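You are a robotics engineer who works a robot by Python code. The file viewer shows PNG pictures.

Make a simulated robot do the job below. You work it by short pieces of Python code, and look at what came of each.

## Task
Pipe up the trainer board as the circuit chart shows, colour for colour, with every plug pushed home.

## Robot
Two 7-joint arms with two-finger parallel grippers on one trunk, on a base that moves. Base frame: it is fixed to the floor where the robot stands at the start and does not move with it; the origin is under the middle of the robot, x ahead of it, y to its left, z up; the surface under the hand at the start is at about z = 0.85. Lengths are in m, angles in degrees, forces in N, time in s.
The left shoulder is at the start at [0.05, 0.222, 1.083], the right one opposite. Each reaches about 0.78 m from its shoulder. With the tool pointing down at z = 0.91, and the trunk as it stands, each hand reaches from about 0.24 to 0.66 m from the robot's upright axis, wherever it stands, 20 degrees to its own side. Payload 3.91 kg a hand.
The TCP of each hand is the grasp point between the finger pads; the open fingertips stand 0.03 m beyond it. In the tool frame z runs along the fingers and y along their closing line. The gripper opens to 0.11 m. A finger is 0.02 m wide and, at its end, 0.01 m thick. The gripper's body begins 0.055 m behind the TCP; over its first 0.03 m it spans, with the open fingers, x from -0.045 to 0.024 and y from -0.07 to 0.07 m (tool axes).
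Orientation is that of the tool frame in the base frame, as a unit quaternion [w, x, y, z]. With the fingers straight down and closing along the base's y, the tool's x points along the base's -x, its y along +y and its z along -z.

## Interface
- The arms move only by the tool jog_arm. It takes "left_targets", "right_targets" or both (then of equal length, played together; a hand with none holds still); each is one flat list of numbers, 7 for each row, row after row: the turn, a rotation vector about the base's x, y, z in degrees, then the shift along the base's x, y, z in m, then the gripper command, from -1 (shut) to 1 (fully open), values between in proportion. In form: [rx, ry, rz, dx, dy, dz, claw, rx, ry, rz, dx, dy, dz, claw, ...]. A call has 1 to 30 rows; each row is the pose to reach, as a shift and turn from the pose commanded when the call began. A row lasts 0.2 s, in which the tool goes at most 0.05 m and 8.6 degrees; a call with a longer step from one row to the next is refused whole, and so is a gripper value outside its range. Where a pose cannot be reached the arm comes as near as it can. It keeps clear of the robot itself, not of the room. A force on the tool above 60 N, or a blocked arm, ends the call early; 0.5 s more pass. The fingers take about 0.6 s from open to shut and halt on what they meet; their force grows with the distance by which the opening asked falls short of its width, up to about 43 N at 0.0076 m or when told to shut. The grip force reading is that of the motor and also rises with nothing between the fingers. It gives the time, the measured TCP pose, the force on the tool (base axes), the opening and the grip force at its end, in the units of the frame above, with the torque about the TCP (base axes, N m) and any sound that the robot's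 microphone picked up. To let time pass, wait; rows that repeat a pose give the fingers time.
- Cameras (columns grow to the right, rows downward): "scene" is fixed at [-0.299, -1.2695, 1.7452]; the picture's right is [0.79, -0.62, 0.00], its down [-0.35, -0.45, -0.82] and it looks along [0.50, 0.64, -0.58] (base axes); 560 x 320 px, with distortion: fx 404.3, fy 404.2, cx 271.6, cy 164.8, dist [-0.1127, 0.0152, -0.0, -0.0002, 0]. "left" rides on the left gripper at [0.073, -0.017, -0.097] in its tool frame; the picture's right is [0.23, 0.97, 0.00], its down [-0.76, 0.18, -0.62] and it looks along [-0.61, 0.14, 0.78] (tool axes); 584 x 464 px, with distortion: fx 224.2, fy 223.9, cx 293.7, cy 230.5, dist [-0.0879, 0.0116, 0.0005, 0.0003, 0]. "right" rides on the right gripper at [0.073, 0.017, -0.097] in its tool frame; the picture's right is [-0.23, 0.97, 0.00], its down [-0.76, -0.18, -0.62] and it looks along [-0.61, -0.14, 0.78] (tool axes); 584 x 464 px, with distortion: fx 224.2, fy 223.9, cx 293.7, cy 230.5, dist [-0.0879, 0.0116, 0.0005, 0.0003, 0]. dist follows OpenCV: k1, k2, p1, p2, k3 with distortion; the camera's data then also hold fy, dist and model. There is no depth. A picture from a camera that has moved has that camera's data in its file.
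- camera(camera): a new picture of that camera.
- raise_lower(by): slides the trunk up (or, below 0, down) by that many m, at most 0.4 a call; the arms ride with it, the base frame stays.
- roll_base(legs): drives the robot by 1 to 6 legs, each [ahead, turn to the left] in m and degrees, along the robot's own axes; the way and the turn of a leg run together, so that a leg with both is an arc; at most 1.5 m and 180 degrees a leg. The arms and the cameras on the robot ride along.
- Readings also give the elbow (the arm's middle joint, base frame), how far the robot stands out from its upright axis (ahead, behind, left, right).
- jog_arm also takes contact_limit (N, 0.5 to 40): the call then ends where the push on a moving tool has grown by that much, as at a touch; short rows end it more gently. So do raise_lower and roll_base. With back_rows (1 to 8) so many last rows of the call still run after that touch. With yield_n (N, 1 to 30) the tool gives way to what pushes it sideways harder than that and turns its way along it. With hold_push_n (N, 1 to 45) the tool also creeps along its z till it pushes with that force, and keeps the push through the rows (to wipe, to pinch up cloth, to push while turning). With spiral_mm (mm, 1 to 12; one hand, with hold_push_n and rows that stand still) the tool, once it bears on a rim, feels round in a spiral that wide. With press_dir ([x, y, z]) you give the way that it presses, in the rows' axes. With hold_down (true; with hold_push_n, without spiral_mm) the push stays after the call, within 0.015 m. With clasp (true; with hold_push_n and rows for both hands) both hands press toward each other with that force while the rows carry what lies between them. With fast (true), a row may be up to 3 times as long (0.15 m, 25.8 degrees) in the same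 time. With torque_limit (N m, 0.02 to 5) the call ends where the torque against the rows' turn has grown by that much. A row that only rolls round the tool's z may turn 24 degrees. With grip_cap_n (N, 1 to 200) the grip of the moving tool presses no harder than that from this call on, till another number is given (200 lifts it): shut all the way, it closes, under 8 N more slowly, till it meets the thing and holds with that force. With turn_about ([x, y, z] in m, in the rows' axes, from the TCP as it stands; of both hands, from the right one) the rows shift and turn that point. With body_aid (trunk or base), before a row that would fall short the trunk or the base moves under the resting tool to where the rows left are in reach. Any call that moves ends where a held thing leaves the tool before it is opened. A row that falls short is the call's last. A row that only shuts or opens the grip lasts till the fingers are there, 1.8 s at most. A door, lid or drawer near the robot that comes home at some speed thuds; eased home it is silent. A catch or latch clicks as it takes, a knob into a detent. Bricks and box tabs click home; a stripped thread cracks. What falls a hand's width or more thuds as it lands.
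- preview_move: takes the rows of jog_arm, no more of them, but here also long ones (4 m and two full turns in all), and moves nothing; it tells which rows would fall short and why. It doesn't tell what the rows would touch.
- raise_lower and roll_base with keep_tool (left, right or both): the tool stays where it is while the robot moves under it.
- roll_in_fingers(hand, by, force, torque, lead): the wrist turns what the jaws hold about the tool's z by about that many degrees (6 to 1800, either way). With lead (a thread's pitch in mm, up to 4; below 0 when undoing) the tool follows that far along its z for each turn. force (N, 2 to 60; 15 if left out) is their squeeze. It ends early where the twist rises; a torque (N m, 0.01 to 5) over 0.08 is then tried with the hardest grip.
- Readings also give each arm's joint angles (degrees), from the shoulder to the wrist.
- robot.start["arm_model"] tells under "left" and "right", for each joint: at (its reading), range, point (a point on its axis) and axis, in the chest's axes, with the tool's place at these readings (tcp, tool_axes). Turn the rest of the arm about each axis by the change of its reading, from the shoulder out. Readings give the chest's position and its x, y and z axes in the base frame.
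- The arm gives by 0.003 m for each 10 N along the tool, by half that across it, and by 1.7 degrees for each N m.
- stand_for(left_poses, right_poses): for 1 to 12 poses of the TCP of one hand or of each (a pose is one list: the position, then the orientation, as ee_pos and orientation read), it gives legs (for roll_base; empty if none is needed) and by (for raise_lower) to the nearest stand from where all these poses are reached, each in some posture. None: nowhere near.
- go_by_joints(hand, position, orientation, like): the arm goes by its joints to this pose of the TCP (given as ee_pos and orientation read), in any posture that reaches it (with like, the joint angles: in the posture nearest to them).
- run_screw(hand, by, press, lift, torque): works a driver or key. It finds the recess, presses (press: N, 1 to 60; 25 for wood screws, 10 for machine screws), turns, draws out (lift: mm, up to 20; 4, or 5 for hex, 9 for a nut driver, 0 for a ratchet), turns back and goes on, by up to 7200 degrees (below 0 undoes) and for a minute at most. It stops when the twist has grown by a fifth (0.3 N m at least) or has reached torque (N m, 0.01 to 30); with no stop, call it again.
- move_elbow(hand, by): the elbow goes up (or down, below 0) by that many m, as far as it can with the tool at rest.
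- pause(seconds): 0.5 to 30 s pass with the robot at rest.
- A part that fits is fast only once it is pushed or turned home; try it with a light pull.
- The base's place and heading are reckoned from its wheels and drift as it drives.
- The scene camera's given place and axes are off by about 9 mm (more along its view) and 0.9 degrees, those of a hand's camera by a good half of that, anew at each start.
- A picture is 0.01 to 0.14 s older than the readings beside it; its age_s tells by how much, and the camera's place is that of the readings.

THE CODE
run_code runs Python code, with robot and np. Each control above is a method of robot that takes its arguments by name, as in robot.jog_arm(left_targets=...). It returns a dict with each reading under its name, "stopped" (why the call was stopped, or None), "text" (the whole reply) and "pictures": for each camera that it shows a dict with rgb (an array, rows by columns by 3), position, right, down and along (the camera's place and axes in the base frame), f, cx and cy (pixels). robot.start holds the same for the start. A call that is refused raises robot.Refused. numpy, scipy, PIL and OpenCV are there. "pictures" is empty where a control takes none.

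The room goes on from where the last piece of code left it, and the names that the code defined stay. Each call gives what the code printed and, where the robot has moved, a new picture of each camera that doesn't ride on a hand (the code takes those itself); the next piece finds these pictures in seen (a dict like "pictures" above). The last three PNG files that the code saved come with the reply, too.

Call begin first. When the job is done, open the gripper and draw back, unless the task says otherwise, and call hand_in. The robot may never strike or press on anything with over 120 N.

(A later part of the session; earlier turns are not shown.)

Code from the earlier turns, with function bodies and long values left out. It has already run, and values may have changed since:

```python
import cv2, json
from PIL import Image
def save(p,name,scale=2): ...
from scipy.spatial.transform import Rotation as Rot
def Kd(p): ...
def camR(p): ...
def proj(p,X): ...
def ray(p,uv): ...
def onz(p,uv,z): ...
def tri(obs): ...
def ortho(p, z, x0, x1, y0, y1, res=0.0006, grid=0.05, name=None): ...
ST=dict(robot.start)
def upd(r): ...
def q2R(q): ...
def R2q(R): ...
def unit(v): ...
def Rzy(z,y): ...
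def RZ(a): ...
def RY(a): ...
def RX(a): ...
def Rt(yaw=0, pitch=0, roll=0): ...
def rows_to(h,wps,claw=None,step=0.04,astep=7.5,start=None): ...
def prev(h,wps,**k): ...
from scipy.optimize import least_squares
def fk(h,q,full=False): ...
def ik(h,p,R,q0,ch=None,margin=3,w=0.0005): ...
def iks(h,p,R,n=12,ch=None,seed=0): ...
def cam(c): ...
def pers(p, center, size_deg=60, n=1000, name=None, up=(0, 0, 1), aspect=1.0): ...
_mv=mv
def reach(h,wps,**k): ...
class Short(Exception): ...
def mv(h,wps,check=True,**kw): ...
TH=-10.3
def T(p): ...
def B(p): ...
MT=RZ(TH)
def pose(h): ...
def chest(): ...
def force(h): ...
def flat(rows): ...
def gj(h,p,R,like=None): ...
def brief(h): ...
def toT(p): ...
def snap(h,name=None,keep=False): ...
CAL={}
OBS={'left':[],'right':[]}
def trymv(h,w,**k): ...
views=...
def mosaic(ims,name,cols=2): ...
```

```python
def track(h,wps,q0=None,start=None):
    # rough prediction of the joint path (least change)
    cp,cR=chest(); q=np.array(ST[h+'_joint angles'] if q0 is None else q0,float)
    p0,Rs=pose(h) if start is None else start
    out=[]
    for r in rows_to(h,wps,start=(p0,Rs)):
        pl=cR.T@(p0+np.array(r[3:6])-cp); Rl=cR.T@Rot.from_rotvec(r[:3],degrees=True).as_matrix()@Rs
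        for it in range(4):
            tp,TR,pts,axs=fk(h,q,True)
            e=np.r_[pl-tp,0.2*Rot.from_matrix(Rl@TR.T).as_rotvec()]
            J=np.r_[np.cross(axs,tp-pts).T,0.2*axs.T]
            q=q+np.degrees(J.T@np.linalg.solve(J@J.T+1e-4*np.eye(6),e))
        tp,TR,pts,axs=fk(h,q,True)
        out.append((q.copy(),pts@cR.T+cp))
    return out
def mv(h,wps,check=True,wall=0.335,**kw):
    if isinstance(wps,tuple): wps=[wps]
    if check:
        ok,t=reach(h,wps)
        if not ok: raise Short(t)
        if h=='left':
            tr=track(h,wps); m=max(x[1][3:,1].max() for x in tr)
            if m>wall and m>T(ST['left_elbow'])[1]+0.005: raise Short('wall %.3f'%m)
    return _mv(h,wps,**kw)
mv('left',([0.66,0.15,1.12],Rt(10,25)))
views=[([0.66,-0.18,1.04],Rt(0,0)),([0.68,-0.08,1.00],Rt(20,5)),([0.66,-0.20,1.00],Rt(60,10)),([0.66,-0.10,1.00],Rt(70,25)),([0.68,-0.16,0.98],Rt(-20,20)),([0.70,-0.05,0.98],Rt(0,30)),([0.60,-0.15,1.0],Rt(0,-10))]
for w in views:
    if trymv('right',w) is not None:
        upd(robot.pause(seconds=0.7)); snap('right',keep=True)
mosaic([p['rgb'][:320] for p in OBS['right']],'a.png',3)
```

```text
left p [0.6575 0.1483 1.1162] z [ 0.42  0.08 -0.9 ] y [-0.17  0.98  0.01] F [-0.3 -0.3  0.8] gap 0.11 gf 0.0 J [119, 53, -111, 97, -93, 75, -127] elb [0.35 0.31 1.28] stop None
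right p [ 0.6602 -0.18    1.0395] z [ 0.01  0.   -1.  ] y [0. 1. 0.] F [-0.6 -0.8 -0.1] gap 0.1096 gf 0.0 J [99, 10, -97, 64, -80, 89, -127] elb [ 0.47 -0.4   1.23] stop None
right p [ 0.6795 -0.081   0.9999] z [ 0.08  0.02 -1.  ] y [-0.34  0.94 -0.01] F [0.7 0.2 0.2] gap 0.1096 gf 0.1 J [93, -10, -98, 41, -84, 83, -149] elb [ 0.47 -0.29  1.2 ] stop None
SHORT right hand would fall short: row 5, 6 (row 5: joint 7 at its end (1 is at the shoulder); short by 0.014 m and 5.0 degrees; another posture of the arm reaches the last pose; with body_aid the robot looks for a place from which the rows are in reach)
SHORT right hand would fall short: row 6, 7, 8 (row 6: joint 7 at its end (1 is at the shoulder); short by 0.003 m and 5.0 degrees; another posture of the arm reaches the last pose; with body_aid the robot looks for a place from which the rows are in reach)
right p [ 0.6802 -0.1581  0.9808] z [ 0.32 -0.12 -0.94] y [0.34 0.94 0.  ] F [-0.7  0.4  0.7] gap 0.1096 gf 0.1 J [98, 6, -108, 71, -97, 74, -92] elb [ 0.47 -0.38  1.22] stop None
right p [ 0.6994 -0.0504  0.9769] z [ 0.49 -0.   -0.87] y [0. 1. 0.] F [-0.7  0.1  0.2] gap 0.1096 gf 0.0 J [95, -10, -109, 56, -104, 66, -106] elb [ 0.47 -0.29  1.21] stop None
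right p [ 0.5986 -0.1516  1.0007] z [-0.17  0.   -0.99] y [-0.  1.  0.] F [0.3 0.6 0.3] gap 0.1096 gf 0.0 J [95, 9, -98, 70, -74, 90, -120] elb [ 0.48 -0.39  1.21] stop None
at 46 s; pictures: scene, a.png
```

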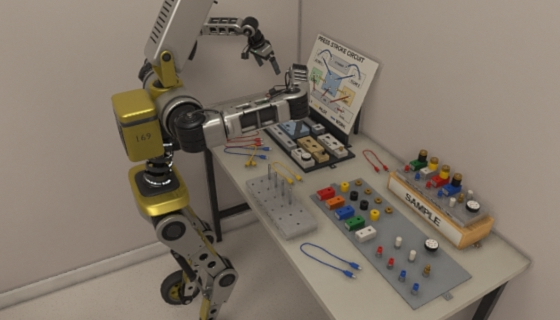

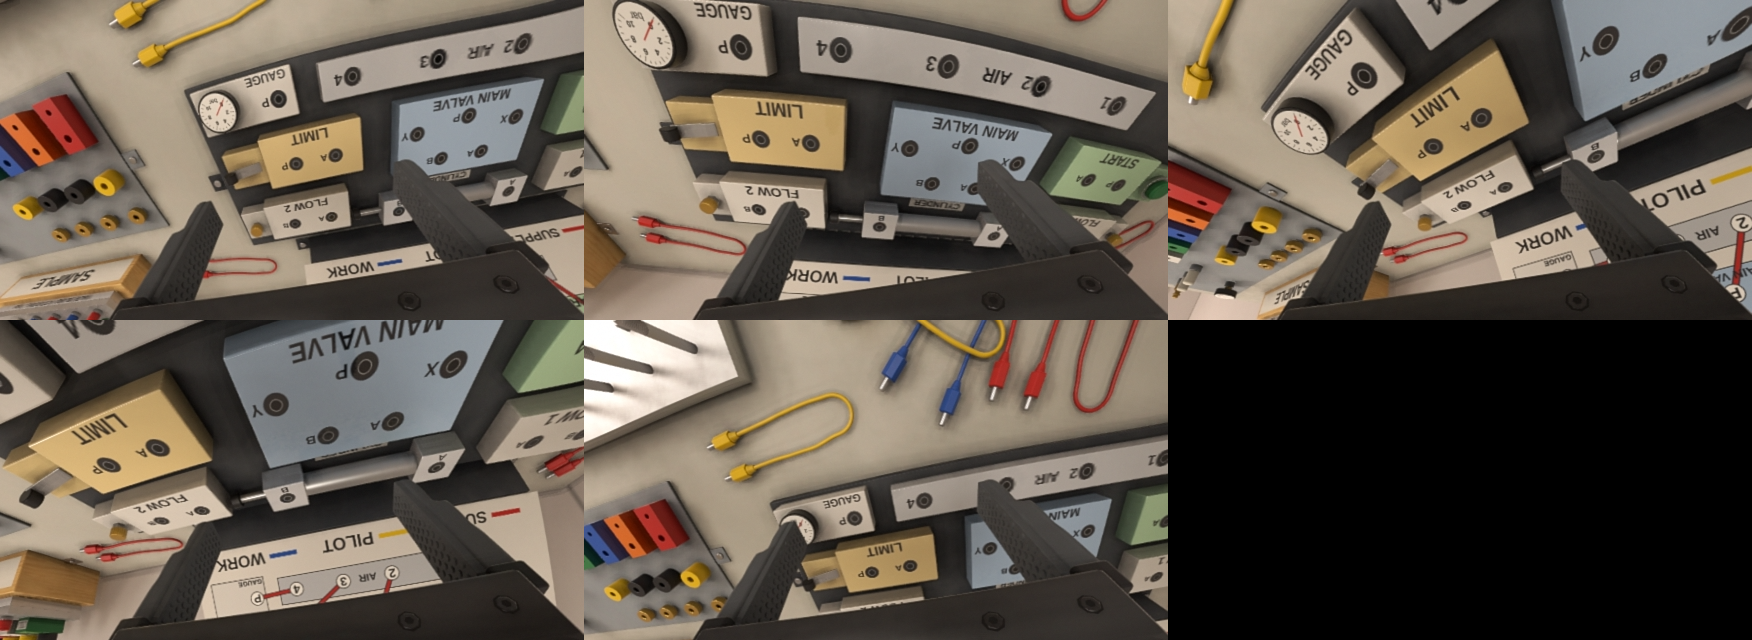

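```python
def px2(c,r): return [0.9-r*0.0005,0.33-c*0.0005,0.89]
PORT={'F1B':px2(233,254),'F1A':px2(331,254),'CA':px2(520,232),'CB':px2(794,233),'F2A':px2(968,257),'F2B':px2(1066,257),
'SP':px2(281,414),'SA':px2(368,414),'MA':px2(611,360),'MB':px2(704,360),'MX':px2(551,425),'MY':px2(764,427),'MP':px2(657,445),
'LA':px2(938,417),'LP':px2(1025,418),'A1':px2(425,556),'A2':px2(580,557),'A3':px2(734,557),'A4':px2(889,558),'GP':px2(1028,551)}
PORT={k:np.array(v) for k,v in PORT.items()}
print(tri([(OBS['left'][0],(363,162)),(OBS['left'][1],(830-584,129)),(OBS['left'][3],(363,469-320)),(OBS['left'][4],(761-584,389-320))]))
print(tri([(OBS['left'][0],(338,106)),(OBS['left'][1],(786-584,43)),(OBS['left'][3],(377,381-320))]))
print(tri([(OBS['left'][0],(297,230)),(OBS['left'][3],(247,506-320)),(OBS['left'][4],(693-584,470-320))]))
print(tri([(OBS['right'][0],(469,115)),(OBS['right'][1],(969-584,146)),(OBS['right'][3],(364,366-320))]))
def patch(p,X,half=0.02,res=0.00025):
    s=np.arange(-half,half+res/2,res); Y,Xx=np.meshgrid(-s,-s)
    uv=proj(p,np.c_[X[0]+Xx.ravel(),X[1]+Y.ravel(),np.full(Y.size,X[2])]).astype(np.float32).reshape(Y.shape+(2,))
    return cv2.remap(p['rgb'],uv[...,0],uv[...,1],cv2.INTER_CUBIC)
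ims=[patch(OBS['left'][4],tri([(OBS['left'][0],(363,162)),(OBS['left'][4],(761-584,389-320))])[0],res=0.0001), patch(OBS['right'][3],tri([(OBS['right'][0],(469,115)),(OBS['right'][3],(364,366-320))])[0],res=0.0001)]
mosaic(ims,'a.png')
```

```text
(array([0.6802352 , 0.00525883, 0.88364939]), [array([0.9, 0.7]), array([0.2, 0.2]), array([-0.5, -0.6]), array([-0.9, -1.5])])
(array([ 0.62210338, -0.03447104,  0.88321689]), [array([1.3, 0.6]), array([-0.8,  0.2]), array([-0.4, -2.1])])
(array([ 0.78765112, -0.06551801,  0.88458026]), [array([0.8, 0.7]), array([-0.5, -0.5]), array([-0.6, -0.9])])
(array([0.6685814 , 0.00828743, 0.8884264 ]), [array([-1.5,  0.2]), array([ 1.7, -1. ]), array([-0. ,  2.3])])
at 46 s; pictures: a.png
```

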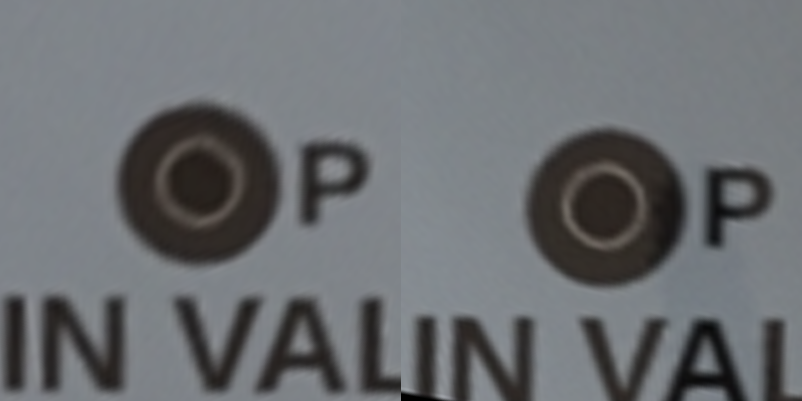

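```python
def findport(p,X,search=0.014,res=0.00025):
    half=search+0.011
    uv=proj(p,X)[0]
    if not (12<uv[0]<572 and 12<uv[1]<275): return None
    g=patch(p,X,half,res).astype(np.float32).mean(2)
    n=int(0.0105/res); s=np.arange(-n,n+1)*res; rr=np.hypot(*np.meshgrid(s,s))
    tm=(1/(1+np.exp(-(rr-0.008)/0.0004))).astype(np.float32)
    mask=((rr<0.0102)&(rr>0.005)).astype(np.float32)
    c=cv2.matchTemplate(g,tm,cv2.TM_CCOEFF_NORMED,mask=mask); c=np.nan_to_num(c,nan=0,posinf=0,neginf=0)
    r,k=np.unravel_index(c.argmax(),c.shape)
    if r in(0,c.shape[0]-1) or k in(0,c.shape[1]-1): return None
    dr=0.5*(c[r-1,k]-c[r+1,k])/(c[r-1,k]-2*c[r,k]+c[r+1,k]); dk=0.5*(c[r,k-1]-c[r,k+1])/(c[r,k-1]-2*c[r,k]+c[r,k+1])
    Y=np.array([X[0]+half-(r+dr+n)*res,X[1]+half-(k+dk+n)*res,X[2]])
    return proj(p,Y)[0],c[r,k],Y
NOM={}
for h in OBS:
    for p in OBS[h]:
        print(h,np.round(p['tR'].T@(p['raw']['position']-p['tp']),4),np.round(p['tR'].T@p['raw']['along'],4),np.round(p['tR'].T@p['raw']['right'],4))
```

```text
left [ 0.0722 -0.0161 -0.0968] [-0.6064  0.1434  0.7821] [ 0.2283  0.9735 -0.0014]
left [ 0.072  -0.0176 -0.0961] [-0.6059  0.14    0.7832] [2.256e-01 9.742e-01 3.000e-04]
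left [ 0.074  -0.017  -0.0965] [-0.6057  0.1409  0.7831] [ 2.264e-01  9.741e-01 -2.000e-04]
left [ 0.0728 -0.0172 -0.0968] [-0.6075  0.1426  0.7814] [2.289e-01 9.735e-01 3.000e-04]
left [ 0.0709 -0.0182 -0.0968] [-0.6061  0.1411  0.7828] [0.2268 0.9739 0.    ]
right [ 0.0754  0.0182 -0.0964] [-0.6066 -0.1421  0.7823] [-2.268e-01  9.739e-01  9.000e-04]
right [ 0.0723  0.0179 -0.0971] [-0.6084 -0.1398  0.7812] [-2.250e-01  9.745e-01 -9.000e-04]
right [ 0.0734  0.0179 -0.0963] [-0.6045 -0.1427  0.7837] [-2.292e-01  9.733e-01  4.000e-04]
right [ 0.0731  0.0169 -0.0977] [-0.6071 -0.1411  0.782 ] [-0.2278  0.9736 -0.0013]
right [ 0.0735  0.0175 -0.0978] [-0.6089 -0.141   0.7807] [-0.2275  0.9737 -0.0016]
at 46 s; pictures: none, as the robot has not moved
```

```python
CN={}
for h,s in (('left',-1),('right',1)):
    al=unit([-0.6066,-s*0.1415,0.7823]); ri=np.array([-s*0.2272,0.9738,0]); ri=unit(ri-al*(ri@al))
    CN[h]=(np.array([0.073,s*0.017,-0.097]),np.c_[ri,np.cross(al,ri),al])
def orth(M):
    U,S,V=np.linalg.svd(M); return U@V
def toolfromcam(p):
    Rc=orth(np.c_[p['raw']['right'],p['raw']['down'],p['raw']['along']]); t,Rn=CN[p['h']]
    Rt_=Rc@Rn.T; return p['raw']['position']-Rt_@t,Rt_
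WC=1.0
def toolof(p,w=None):
    w=WC if w is None else w
    a,Ra=toolfromcam(p); b,Rb=p['tp'],orth(p['tR'])
    return w*a+(1-w)*b, orth(w*Ra+(1-w)*Rb)
def applycal(p,c=None,w=None,d=None):
    c=CAL.get(p['h'],np.zeros(6)) if c is None else c
    tp,tR=toolof(p,w); t,Rn=CN[p['h']]
    if d is not None: tp=tp+d[:3]; tR=Rot.from_rotvec(d[3:]).as_matrix()@tR
    Rc=tR@Rot.from_rotvec(c[3:]).as_matrix()@Rn
    p['position']=tp+tR@(t+c[:3]); p['right'],p['down'],p['along']=Rc.T
    return p
names=list(PORT)
def detect_all(init,search):
    D=[]
    for h in OBS:
        for i,p in enumerate(OBS[h]):
            for k in names:
                r=findport(p,init[h][k],search)
                if r and r[1]>0.85: D.append((h,i,k,r[0]))
    return D
def BA(D,w,free=False):
    V=[(h,i) for h in OBS for i in range(len(OBS[h]))]
    def f(x):
        cal={'left':x[:6],'right':x[6:12]}; X=x[12:72].reshape(-1,3); res=[]
        dd=x[72:].reshape(-1,6) if free else None
        for j,(h,i) in enumerate(V):
            p=applycal(dict(OBS[h][i]),cal[h],w,dd[j] if free else None)
            o=[d for d in D if d[0]==h and d[1]==i]
            if o: res.append((proj(p,X[[names.index(d[2]) for d in o]])-np.array([d[3] for d in o])).ravel())
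        pri=[x[:3]/0.005*0.3,x[3:6]/0.01*0.3,x[6:9]/0.005*0.3,x[9:12]/0.01*0.3,(X[:,2]-0.885)/0.02*0.3]
        if free: pri.append((dd/np.array([.0006]*3+[.0015]*3)*0.15).ravel())
        f.n=sum(len(r) for r in res)
        return np.concatenate(res+pri)
    x0=np.r_[np.zeros(12),np.array([PORT[k] for k in names]).ravel(),np.zeros(6*len(V) if free else 0)]
    s=least_squares(f,x0,loss='soft_l1',f_scale=0.7,x_scale=0.001)
    e=f(s.x)[:f.n]; print('w',w,'n',f.n,'rms',e.std().round(3),'med',np.median(np.abs(e)).round(3),np.round(s.x[:12]*1000,1))
    if free: print(np.round(s.x[72:].reshape(-1,6)*1000,1))
    return s.x
init={'left':{k:v+[0.003,0.003,-0.006] for k,v in PORT.items()},'right':{k:v+[-0.008,0.006,-0.002] for k,v in PORT.items()}}
D=detect_all(init,0.012); print(len(D))
for w in (1,0.5,0): x=BA(D,w)
```

```text
133
w 1 n 266 rms 0.483 med 0.247 [ 5.2 -2.3 -3.4 -3.  -3.3 -2.2 -4.3 -5.6  7.7 -4.2 -9.6 -0.7]
w 0.5 n 266 rms 0.287 med 0.156 [ 5.2 -3.2 -3.6 -3.  -4.6 -5.8 -4.6 -6.   7.1 -3.3 -8.6 -4. ]
w 0 n 266 rms 0.346 med 0.204 [ 5.1 -4.2 -3.9 -2.6 -4.9 -9.5 -5.2 -6.6  6.4 -2.2 -5.5 -8.1]
at 46 s; pictures: none, as the robot has not moved
```

```python
WC=0.45
x=BA(D,WC,True)
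def takeBA(x):
    CAL['left']=x[:6].copy(); CAL['right']=x[6:12].copy()
    for k,v in zip(names,x[12:72].reshape(-1,3)): PORT[k]=v.copy()
    for h in OBS:
        for p in OBS[h]: applycal(p)
takeBA(x)
for k in names: print(k,np.round(PORT[k],4),sum(d[2]==k for d in D))
def toolcam(h):
    c=CAL[h]; t,Rn=CN[h]; Rc=Rot.from_rotvec(c[3:]).as_matrix()@Rn
    p=dict(OBS[h][0]); p['position']=t+c[:3]; p['right'],p['down'],p['along']=Rc.T; return p
def draw(p,pts,scale=3,box=None,name=None,col=(0,255,0),lines=None,cam=None):
    x0,y0,x1,y1=box or (0,0,584,464)
    im=np.array(Image.fromarray(p['rgb'][y0:y1,x0:x1]).resize((int((x1-x0)*scale),int((y1-y0)*scale)),Image.BICUBIC))
    f=lambda X:((proj(cam or p,X)-[x0,y0]+0.5)*scale-0.5)
    if len(pts):
        for u in f(pts): cv2.circle(im,(int(round(u[0])),int(round(u[1]))),2,col,-1)
    for L in lines or []:
        cv2.polylines(im,[np.round(f(L)).astype(np.int32)],False,col,1,cv2.LINE_AA)
    if name: Image.fromarray(im).save(name)
    return im
ims=[]
for h in OBS:
    p=OBS[h][0]
    L=[[[0.01,s*0.055,-0.03],[0.01,s*0.055,0.03],[-0.01,s*0.055,0.03],[-0.01,s*0.055,-0.03]] for s in(1,-1)]
    ims.append(draw(p,[[0,0,0]],4,(120,130,480,300),lines=L,cam=toolcam(h)))
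mosaic(ims,'a.png',1)
```

```text
w 0.45 n 266 rms 0.038 med 0.02 [ 4.  -2.4 -4.3 -1.3  1.2 -4.  -5.  -5.8  6.2 -4.5 -4.5 -3.4]
[[ 0.4  0.4  0.1  0.1  0.1 -0.4]
 [ 0.1  0.1 -0.1 -0.4 -0.   0.7]
 [-1.   0.1 -0.1 -0.   0.1  0.3]
 [-0.1  0.2  0.3  0.3 -0.4 -0. ]
 [ 0.3 -0.5 -0.1  0.2  0.5 -0. ]
 [ 0.5 -0.3  0.1  0.4  0.7 -0.3]
 [-0.1  0.1 -0.5  0.  -0.6  0.1]
 [-0.1 -0.1 -0.  -0.1 -0.5 -1.1]
 [ 0.3 -0.   0.1 -0.6 -0.2  1.4]
 [-0.4  0.1  0.2  0.5  0.2  0. ]]
F1B [0.7746 0.2235 0.885 ] 1
F1A [0.7742 0.173  0.8854] 5
CA [0.7858 0.0826 0.8856] 6
CB [ 0.7854 -0.0674  0.8856] 8
F2A [ 0.7733 -0.1574  0.8857] 7
F2B [ 0.7733 -0.2073  0.8857] 7
SP [0.6911 0.1983 0.8853] 5
SA [0.6909 0.153  0.8855] 5
MA [0.7196 0.0269 0.8855] 7
MB [ 0.7195 -0.0211  0.8856] 9
MX [0.6858 0.0581 0.8855] 9
MY [ 0.6855 -0.0521  0.8856] 10
MP [0.6757 0.003  0.8855] 8
LA [ 0.6903 -0.142   0.8856] 9
LP [ 0.6902 -0.187   0.8856] 8
A1 [0.6179 0.1233 0.8855] 5
A2 [0.6178 0.0433 0.8855] 6
A3 [ 0.6176 -0.0368  0.8856] 6
A4 [ 0.6175 -0.1167  0.8856] 6
GP [ 0.6212 -0.1889  0.8856] 6
at 46 s; pictures: a.png
```

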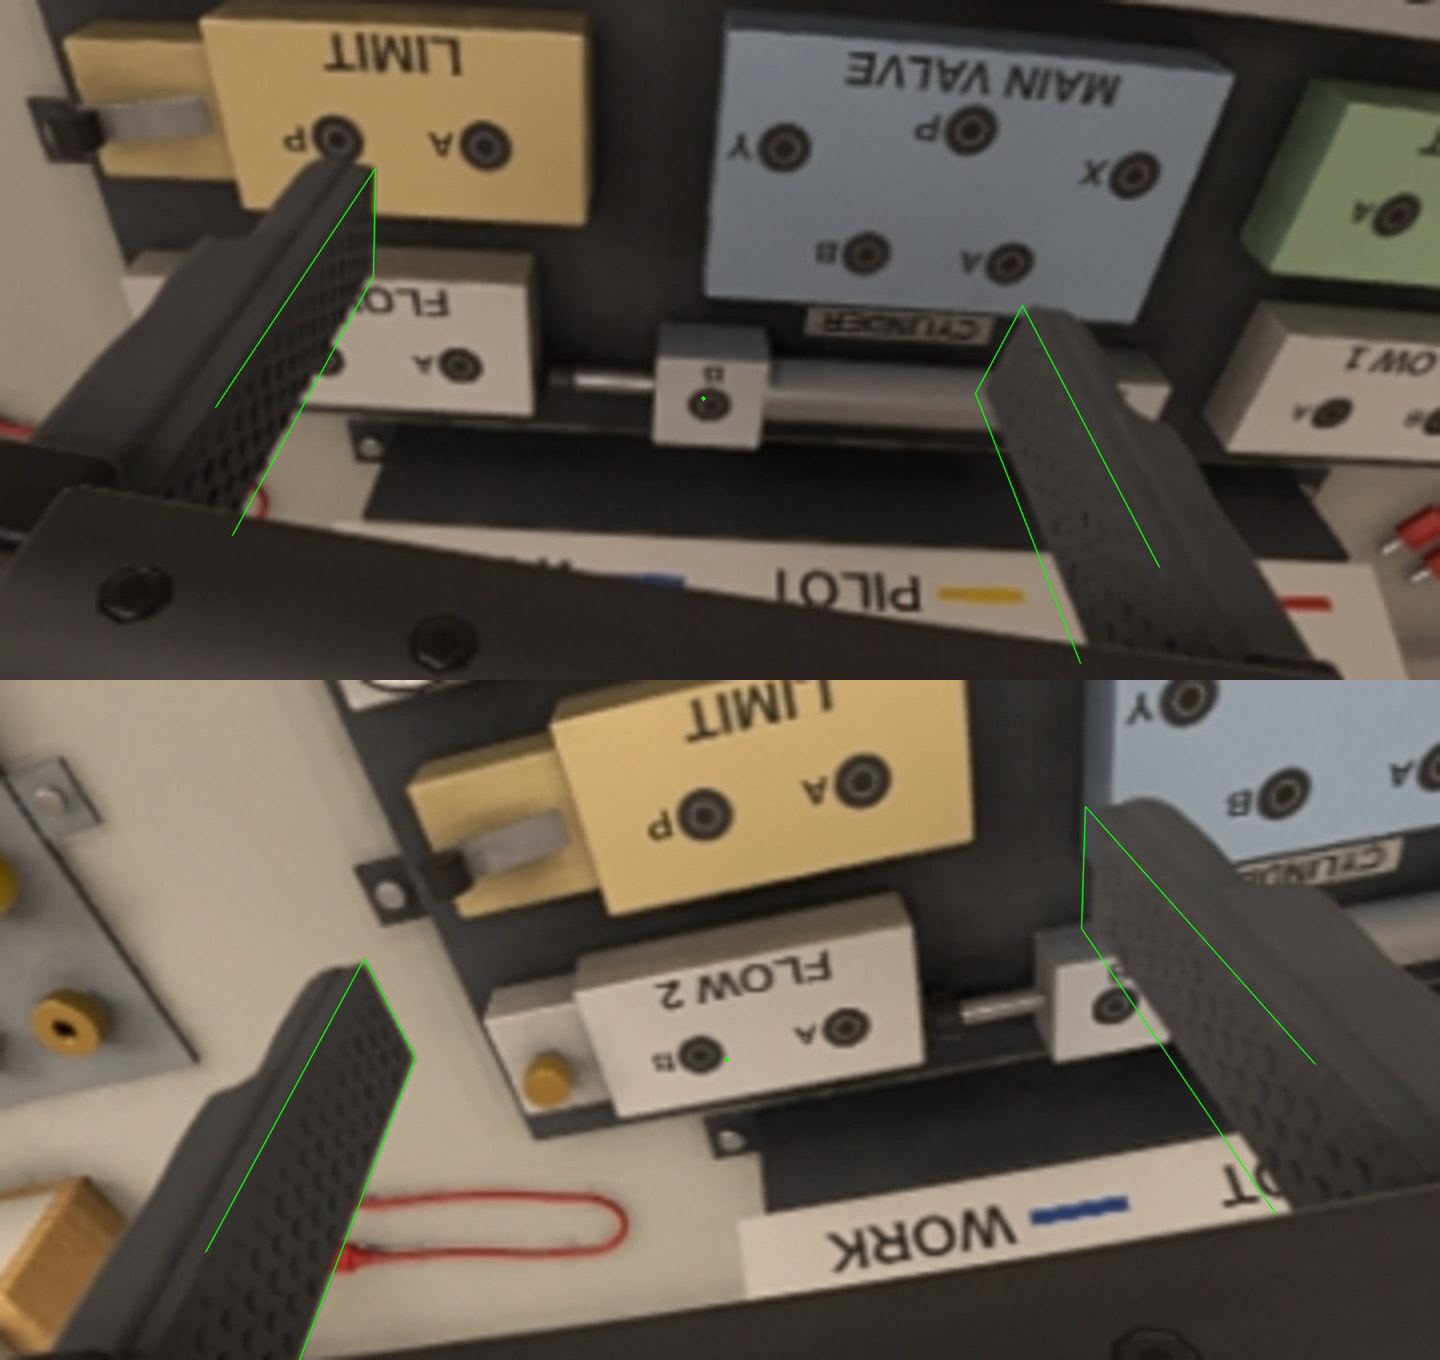

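```python
for k in names: PORT[k][2]=0.8856
PORT['F1B'][:2]=[0.7743,0.2228]
pa=OBS['right'][4]
mv('right',([0.52,-0.12,0.99],Rt(0,-12)))
pb=snap('right','a.png')
ortho(pb,0.857,0.35,0.62,-0.33,0.2,res=0.0004,name='b.png')
mv('right',([0.56,-0.24,0.93],Rt(0,-12)))
pc=snap('right')
mosaic([ortho(pc,0.857,0.47,0.6,-0.33,-0.17,res=0.0002,grid=0.01),ortho(pa,0.857,0.47,0.6,-0.33,-0.17,res=0.0002,grid=0.01)],'c.png')
```

```text
right p [ 0.5185 -0.1198  0.9903] z [-0.21  0.   -0.98] y [-0.  1.  0.] F [-0.  -0.5 -0.7] gap 0.1096 gf 0.1 J [95, 9, -98, 87, -73, 86, -104] elb [ 0.47 -0.4   1.21] stop None
right p [ 0.5603 -0.2395  0.9314] z [-0.21  0.   -0.98] y [-0.  1.  0.] F [-0.4 -0.1  0.1] gap 0.1096 gf 0.0 J [90, 26, -102, 88, -79, 83, -119] elb [ 0.45 -0.48  1.18] stop None
at 48 s; pictures: scene, a.png, b.png, c.png
```

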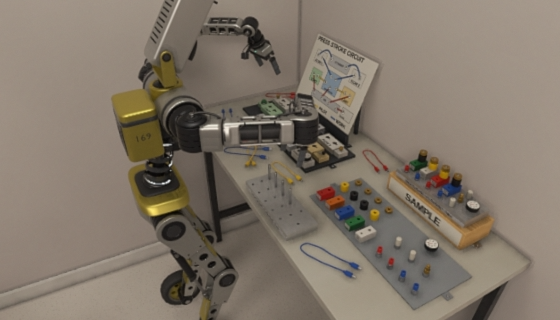

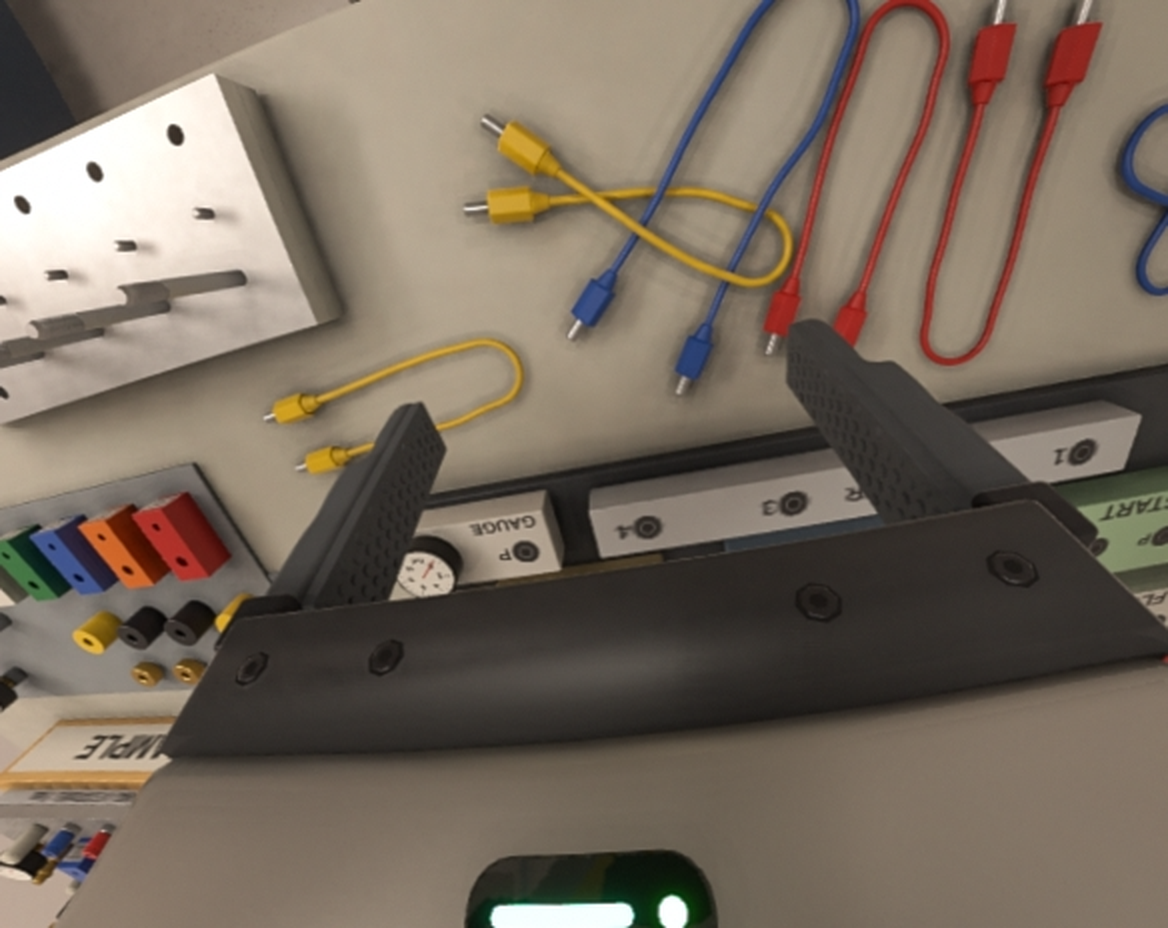

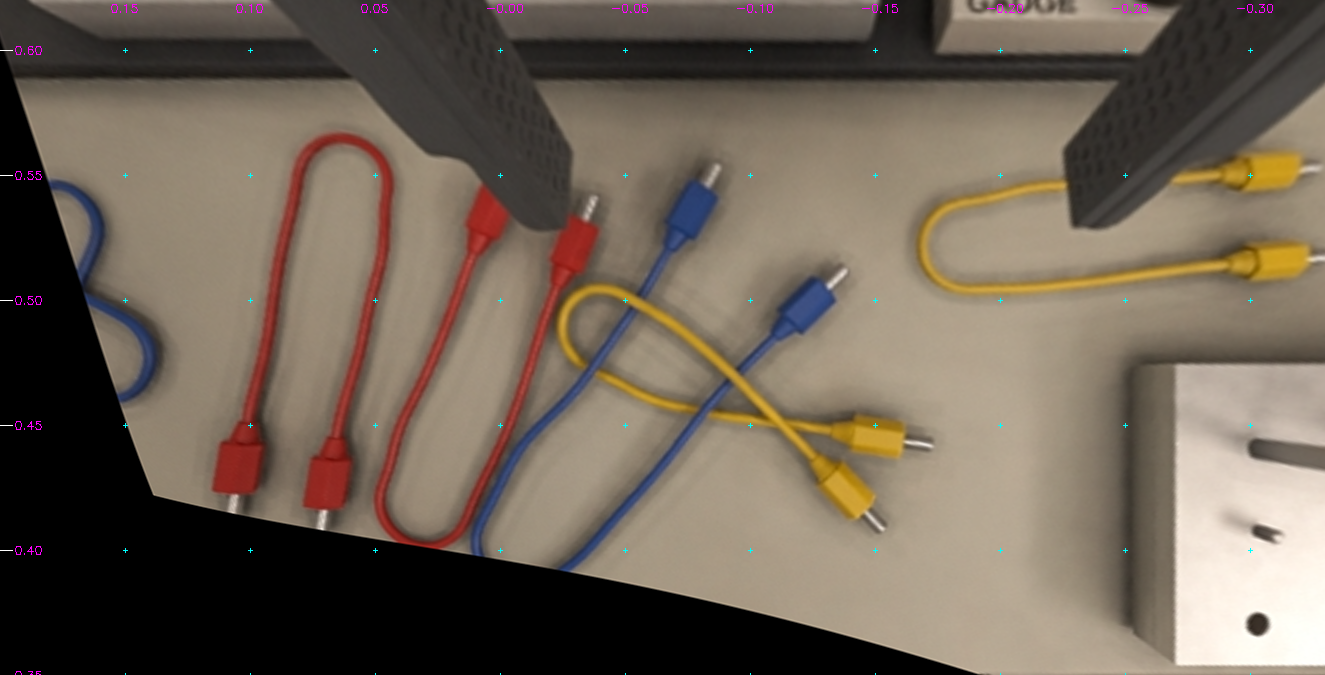

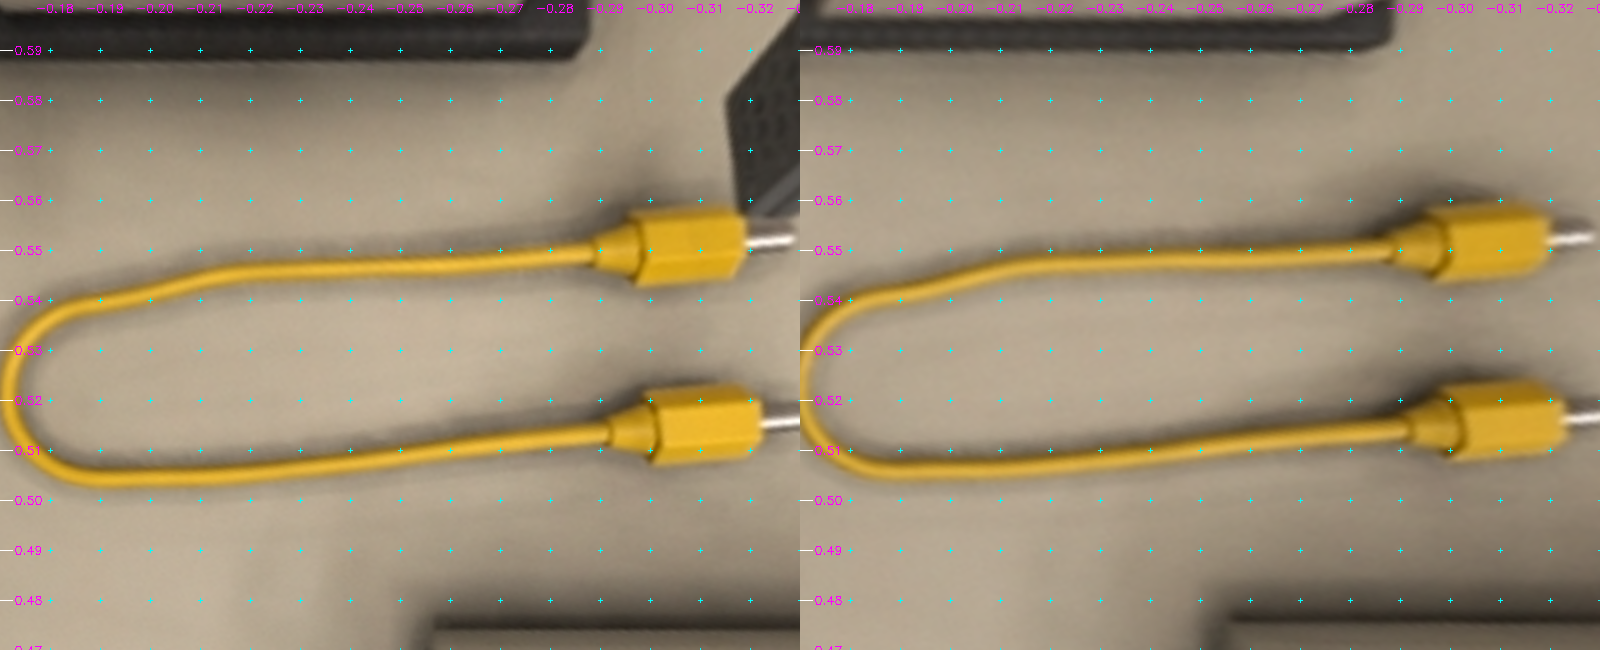

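```python
mv('right',[([0.54,-0.28,1.03],Rt(0,-5)),([0.50,-0.60,1.03],Rt(0,-5)),([0.50,-0.72,0.96],Rt(-10,-8))])
pa=snap('right','a.png')
ortho(pa,0.857,0.35,0.56,-0.82,-0.55,res=0.00025,grid=0.02,name='b.png');
```

```text
Traceback (most recent call last):
  File "code20", line 2, in <module>
    mv('right',[([0.54,-0.28,1.03],Rt(0,-5)),([0.50,-0.60,1.03],Rt(0,-5)),([0.50,-0.72,0.96],Rt(-10,-8))])
    ~~^^^^^^^^^^^^^^^^^^^^^^^^^^^^^^^^^^^^^^^^^^^^^^^^^^^^^^^^^^^^^^^^^^^^^^^^^^^^^^^^^^^^^^^^^^^^^^^^^^^^
  File "code14", line 21, in mv
    if not ok: raise Short(t)
               ^^^^^^^^^^^^^^
Short: right hand would fall short: row 15, 16 (row 15: joint 7 at its end (1 is at the shoulder); short by 0.019 m and 1.0 degrees; another posture of the arm reaches the last pose; with body_aid the robot looks for a place from which the rows are in reach)
at 48 s; pictures: scene
```

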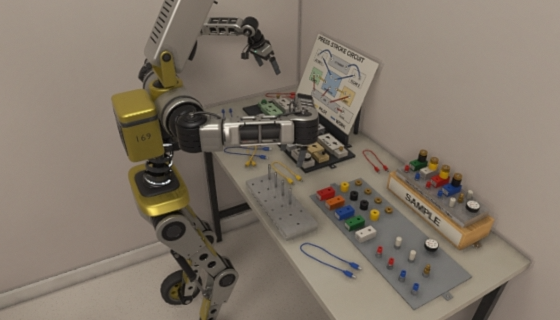

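```python
mv('right',[([0.54,-0.28,1.03],Rt(0,-5)),([0.55,-0.45,1.10],Rt(0,10))])
def flipq(q):
    q=np.array(q,float).copy(); q[4]+=180 if q[4]<0 else -180; q[5]*=-1; q[6]+=180 if q[6]<0 else -180; return q
gj('right',[0.55,-0.45,1.10],Rt(0,10),like=flipq(ST['right_joint angles']))
mv('left',([0.60,-0.02,1.12],Rt(0,15)))
```

```text
right p [ 0.5528 -0.4497  1.1023] z [ 0.18  0.   -0.98] y [0.01 1.   0.  ] F [ 0.4  0.8 -0.1] gap 0.1096 gf 0.0 J [111, 68, -95, 111, -84, 93, -136] elb [ 0.3  -0.64  1.23] stop None
right p [ 0.5507 -0.4494  1.099 ] z [ 0.18  0.   -0.98] y [-0.  1. -0.] F [ 0.2 -0.4 -0.1] gap 0.1096 gf 0.1 J [104, 68, -88, 112, 94, -95, 44] elb [ 0.31 -0.64  1.22] stop None
left p [ 0.5993 -0.0207  1.1217] z [ 0.26 -0.   -0.97] y [ 0.  1. -0.] F [ 0.1 -0.7  0.3] gap 0.11 gf 0.1 J [119, 34, -105, 100, -80, 81, -116] elb [0.4  0.23 1.31] stop None
at 57 s; pictures: scene
```

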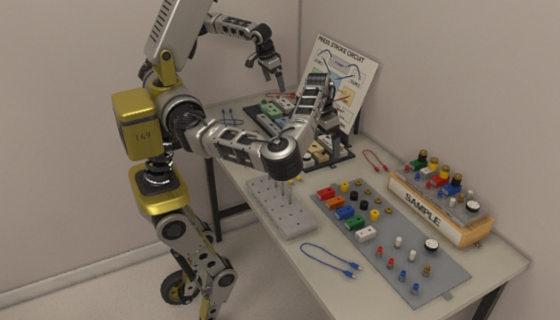

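```python
gj('left',[0.60,-0.02,1.12],Rt(0,15),like=flipq(ST['left_joint angles']))
mv('right',[([0.50,-0.60,1.05],Rt(-30,-5)),([0.50,-0.72,0.96],Rt(-40,-8))])
pa=snap('right','a.png')
ortho(pa,0.857,0.35,0.56,-0.82,-0.55,res=0.00025,grid=0.02,name='b.png');
```

```text
left p [ 0.6004 -0.0202  1.1207] z [ 0.26 -0.   -0.97] y [-0.  1. -0.] F [ 0.  -0.1  0. ] gap 0.11 gf 0.0 J [116, 34, -102, 101, 98, -83, 65] elb [0.41 0.23 1.3 ] stop None
right p [ 0.5014 -0.7175  0.9597] z [-0.11  0.09 -0.99] y [ 0.65  0.76 -0.  ] F [ 0.4 -0.4 -0.2] gap 0.1096 gf 0.0 J [86, 81, -93, 69, 96, -90, 28] elb [ 0.25 -0.66  1.18] stop None
at 64 s; pictures: scene, a.png, b.png
```

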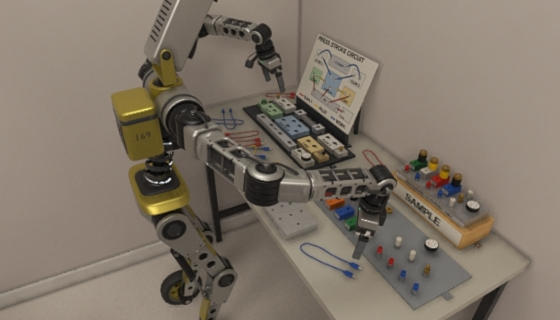

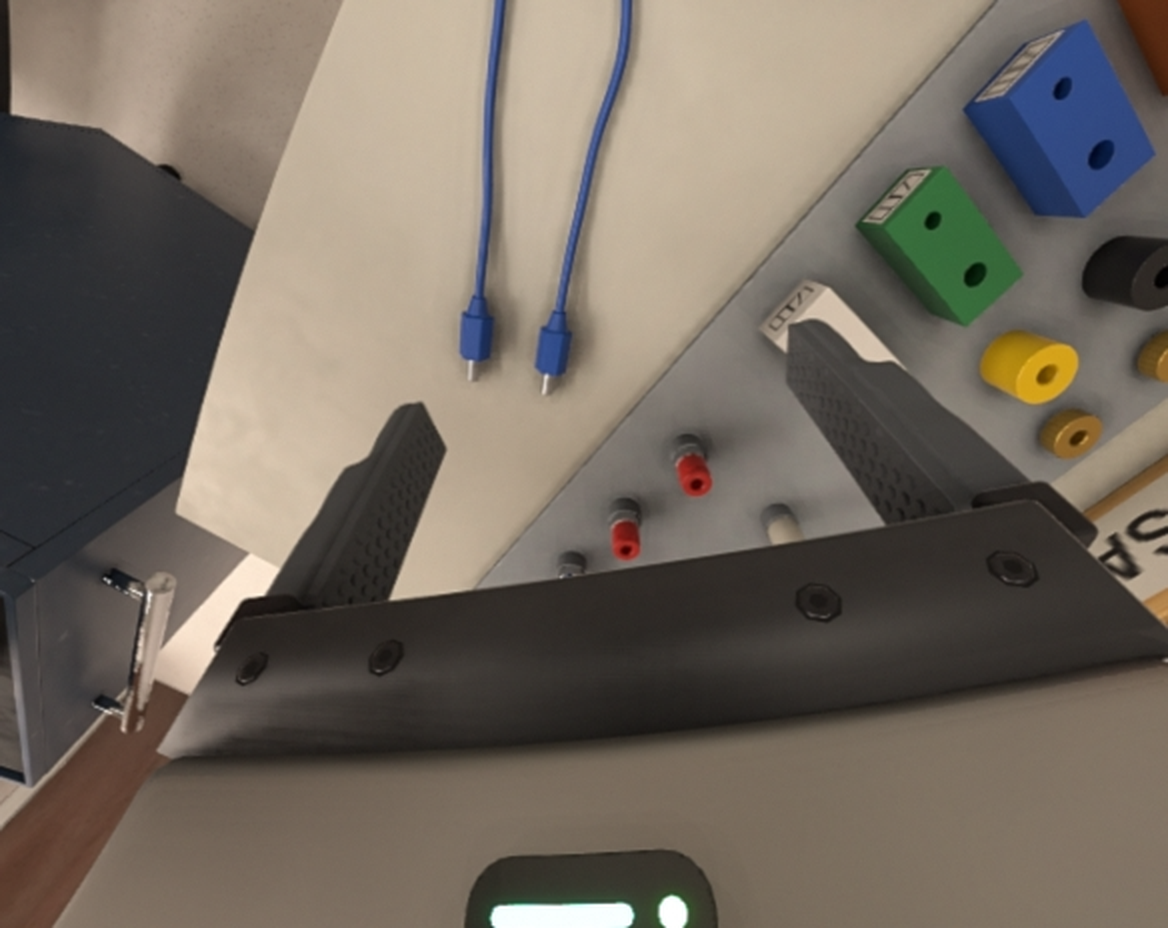

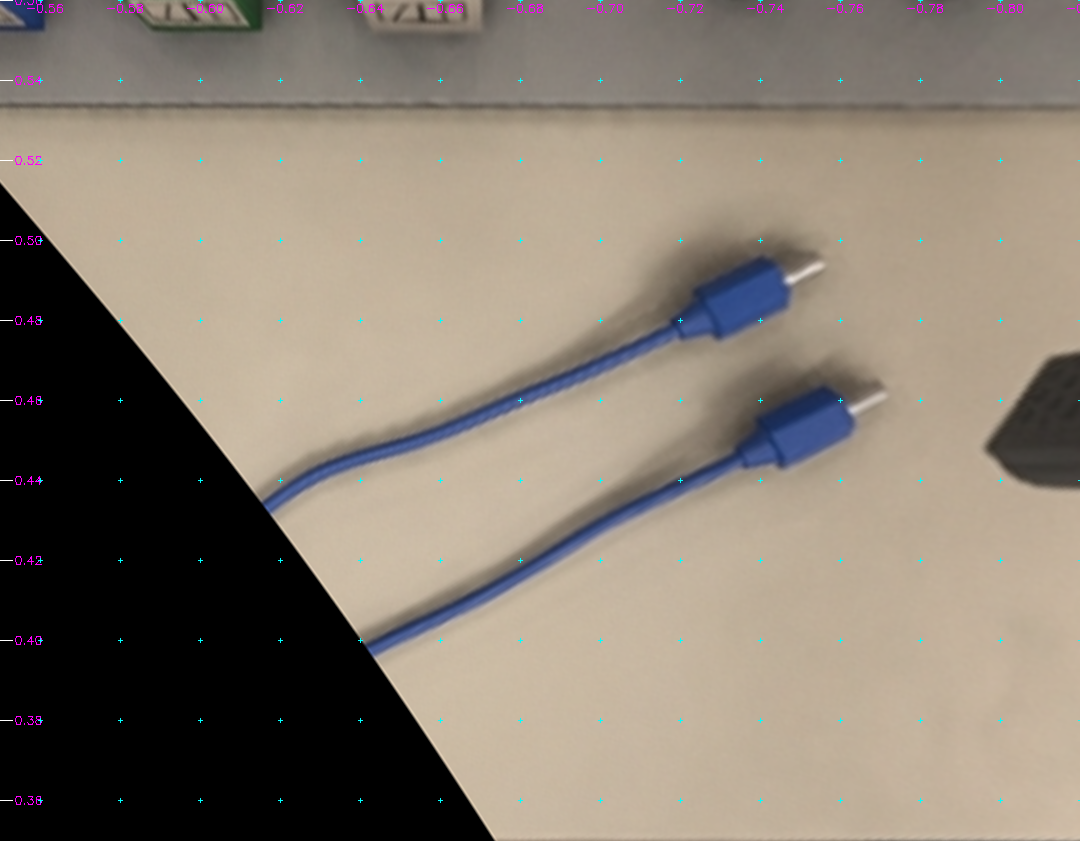

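```python
def gap2c(g): return float(np.clip(g/0.11*2-1,-1,1))
c=np.array([0.453,-0.7515,0.857]); yaw=np.degrees(np.arctan2(-(0.772-0.735),0.462-0.445)); print(yaw)
mv('right',([c[0],c[1],0.92],Rt(yaw,0)),claw=gap2c(0.03))
upd(robot.pause(seconds=0.5))
pb=snap('right')
def crop(p,X,half=40,scale=8,name=None,pts=(),lines=None,ticks=True):
    u=proj(p,X)[0] if len(X)==3 else np.array(X)
    x0=int(np.clip(round(u[0])-half,0,p['rgb'].shape[1]-2*half)); y0=int(np.clip(round(u[1])-half,0,p['rgb'].shape[0]-2*half))
    im=draw(p,pts,scale,(x0,y0,x0+2*half,y0+2*half),lines=lines)
    if ticks:
        st=10 if scale>=4 else 20
        for x in range(-(-x0//st)*st,x0+2*half,st):
            c=int((x-x0+0.5)*scale); cv2.line(im,(c,0),(c,6),(255,255,255),1); cv2.putText(im,str(x),(c-12,17),0,0.38,(255,0,255),1)
        for y in range(-(-y0//st)*st,y0+2*half,st):
            c=int((y-y0+0.5)*scale); cv2.line(im,(0,c),(6,c),(255,255,255),1); cv2.putText(im,str(y),(7,c+4),0,0.38,(255,0,255),1)
    if name: Image.fromarray(im).save(name)
    return im
mosaic([crop(pa,c,35,10),crop(pb,c,35,10)],'a.png')
```

```text
-65.32313682966294
right p [ 0.4493 -0.7537  0.9226] z [ 0.01 -0.   -1.  ] y [0.91 0.42 0.  ] F [ 0.8 -0.1  0.2] gap 0.0302 gf 0.0 J [80, 93, -96, 79, 94, -74, 51] elb [ 0.19 -0.67  1.19] stop None
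at 65 s; pictures: scene, a.png
```

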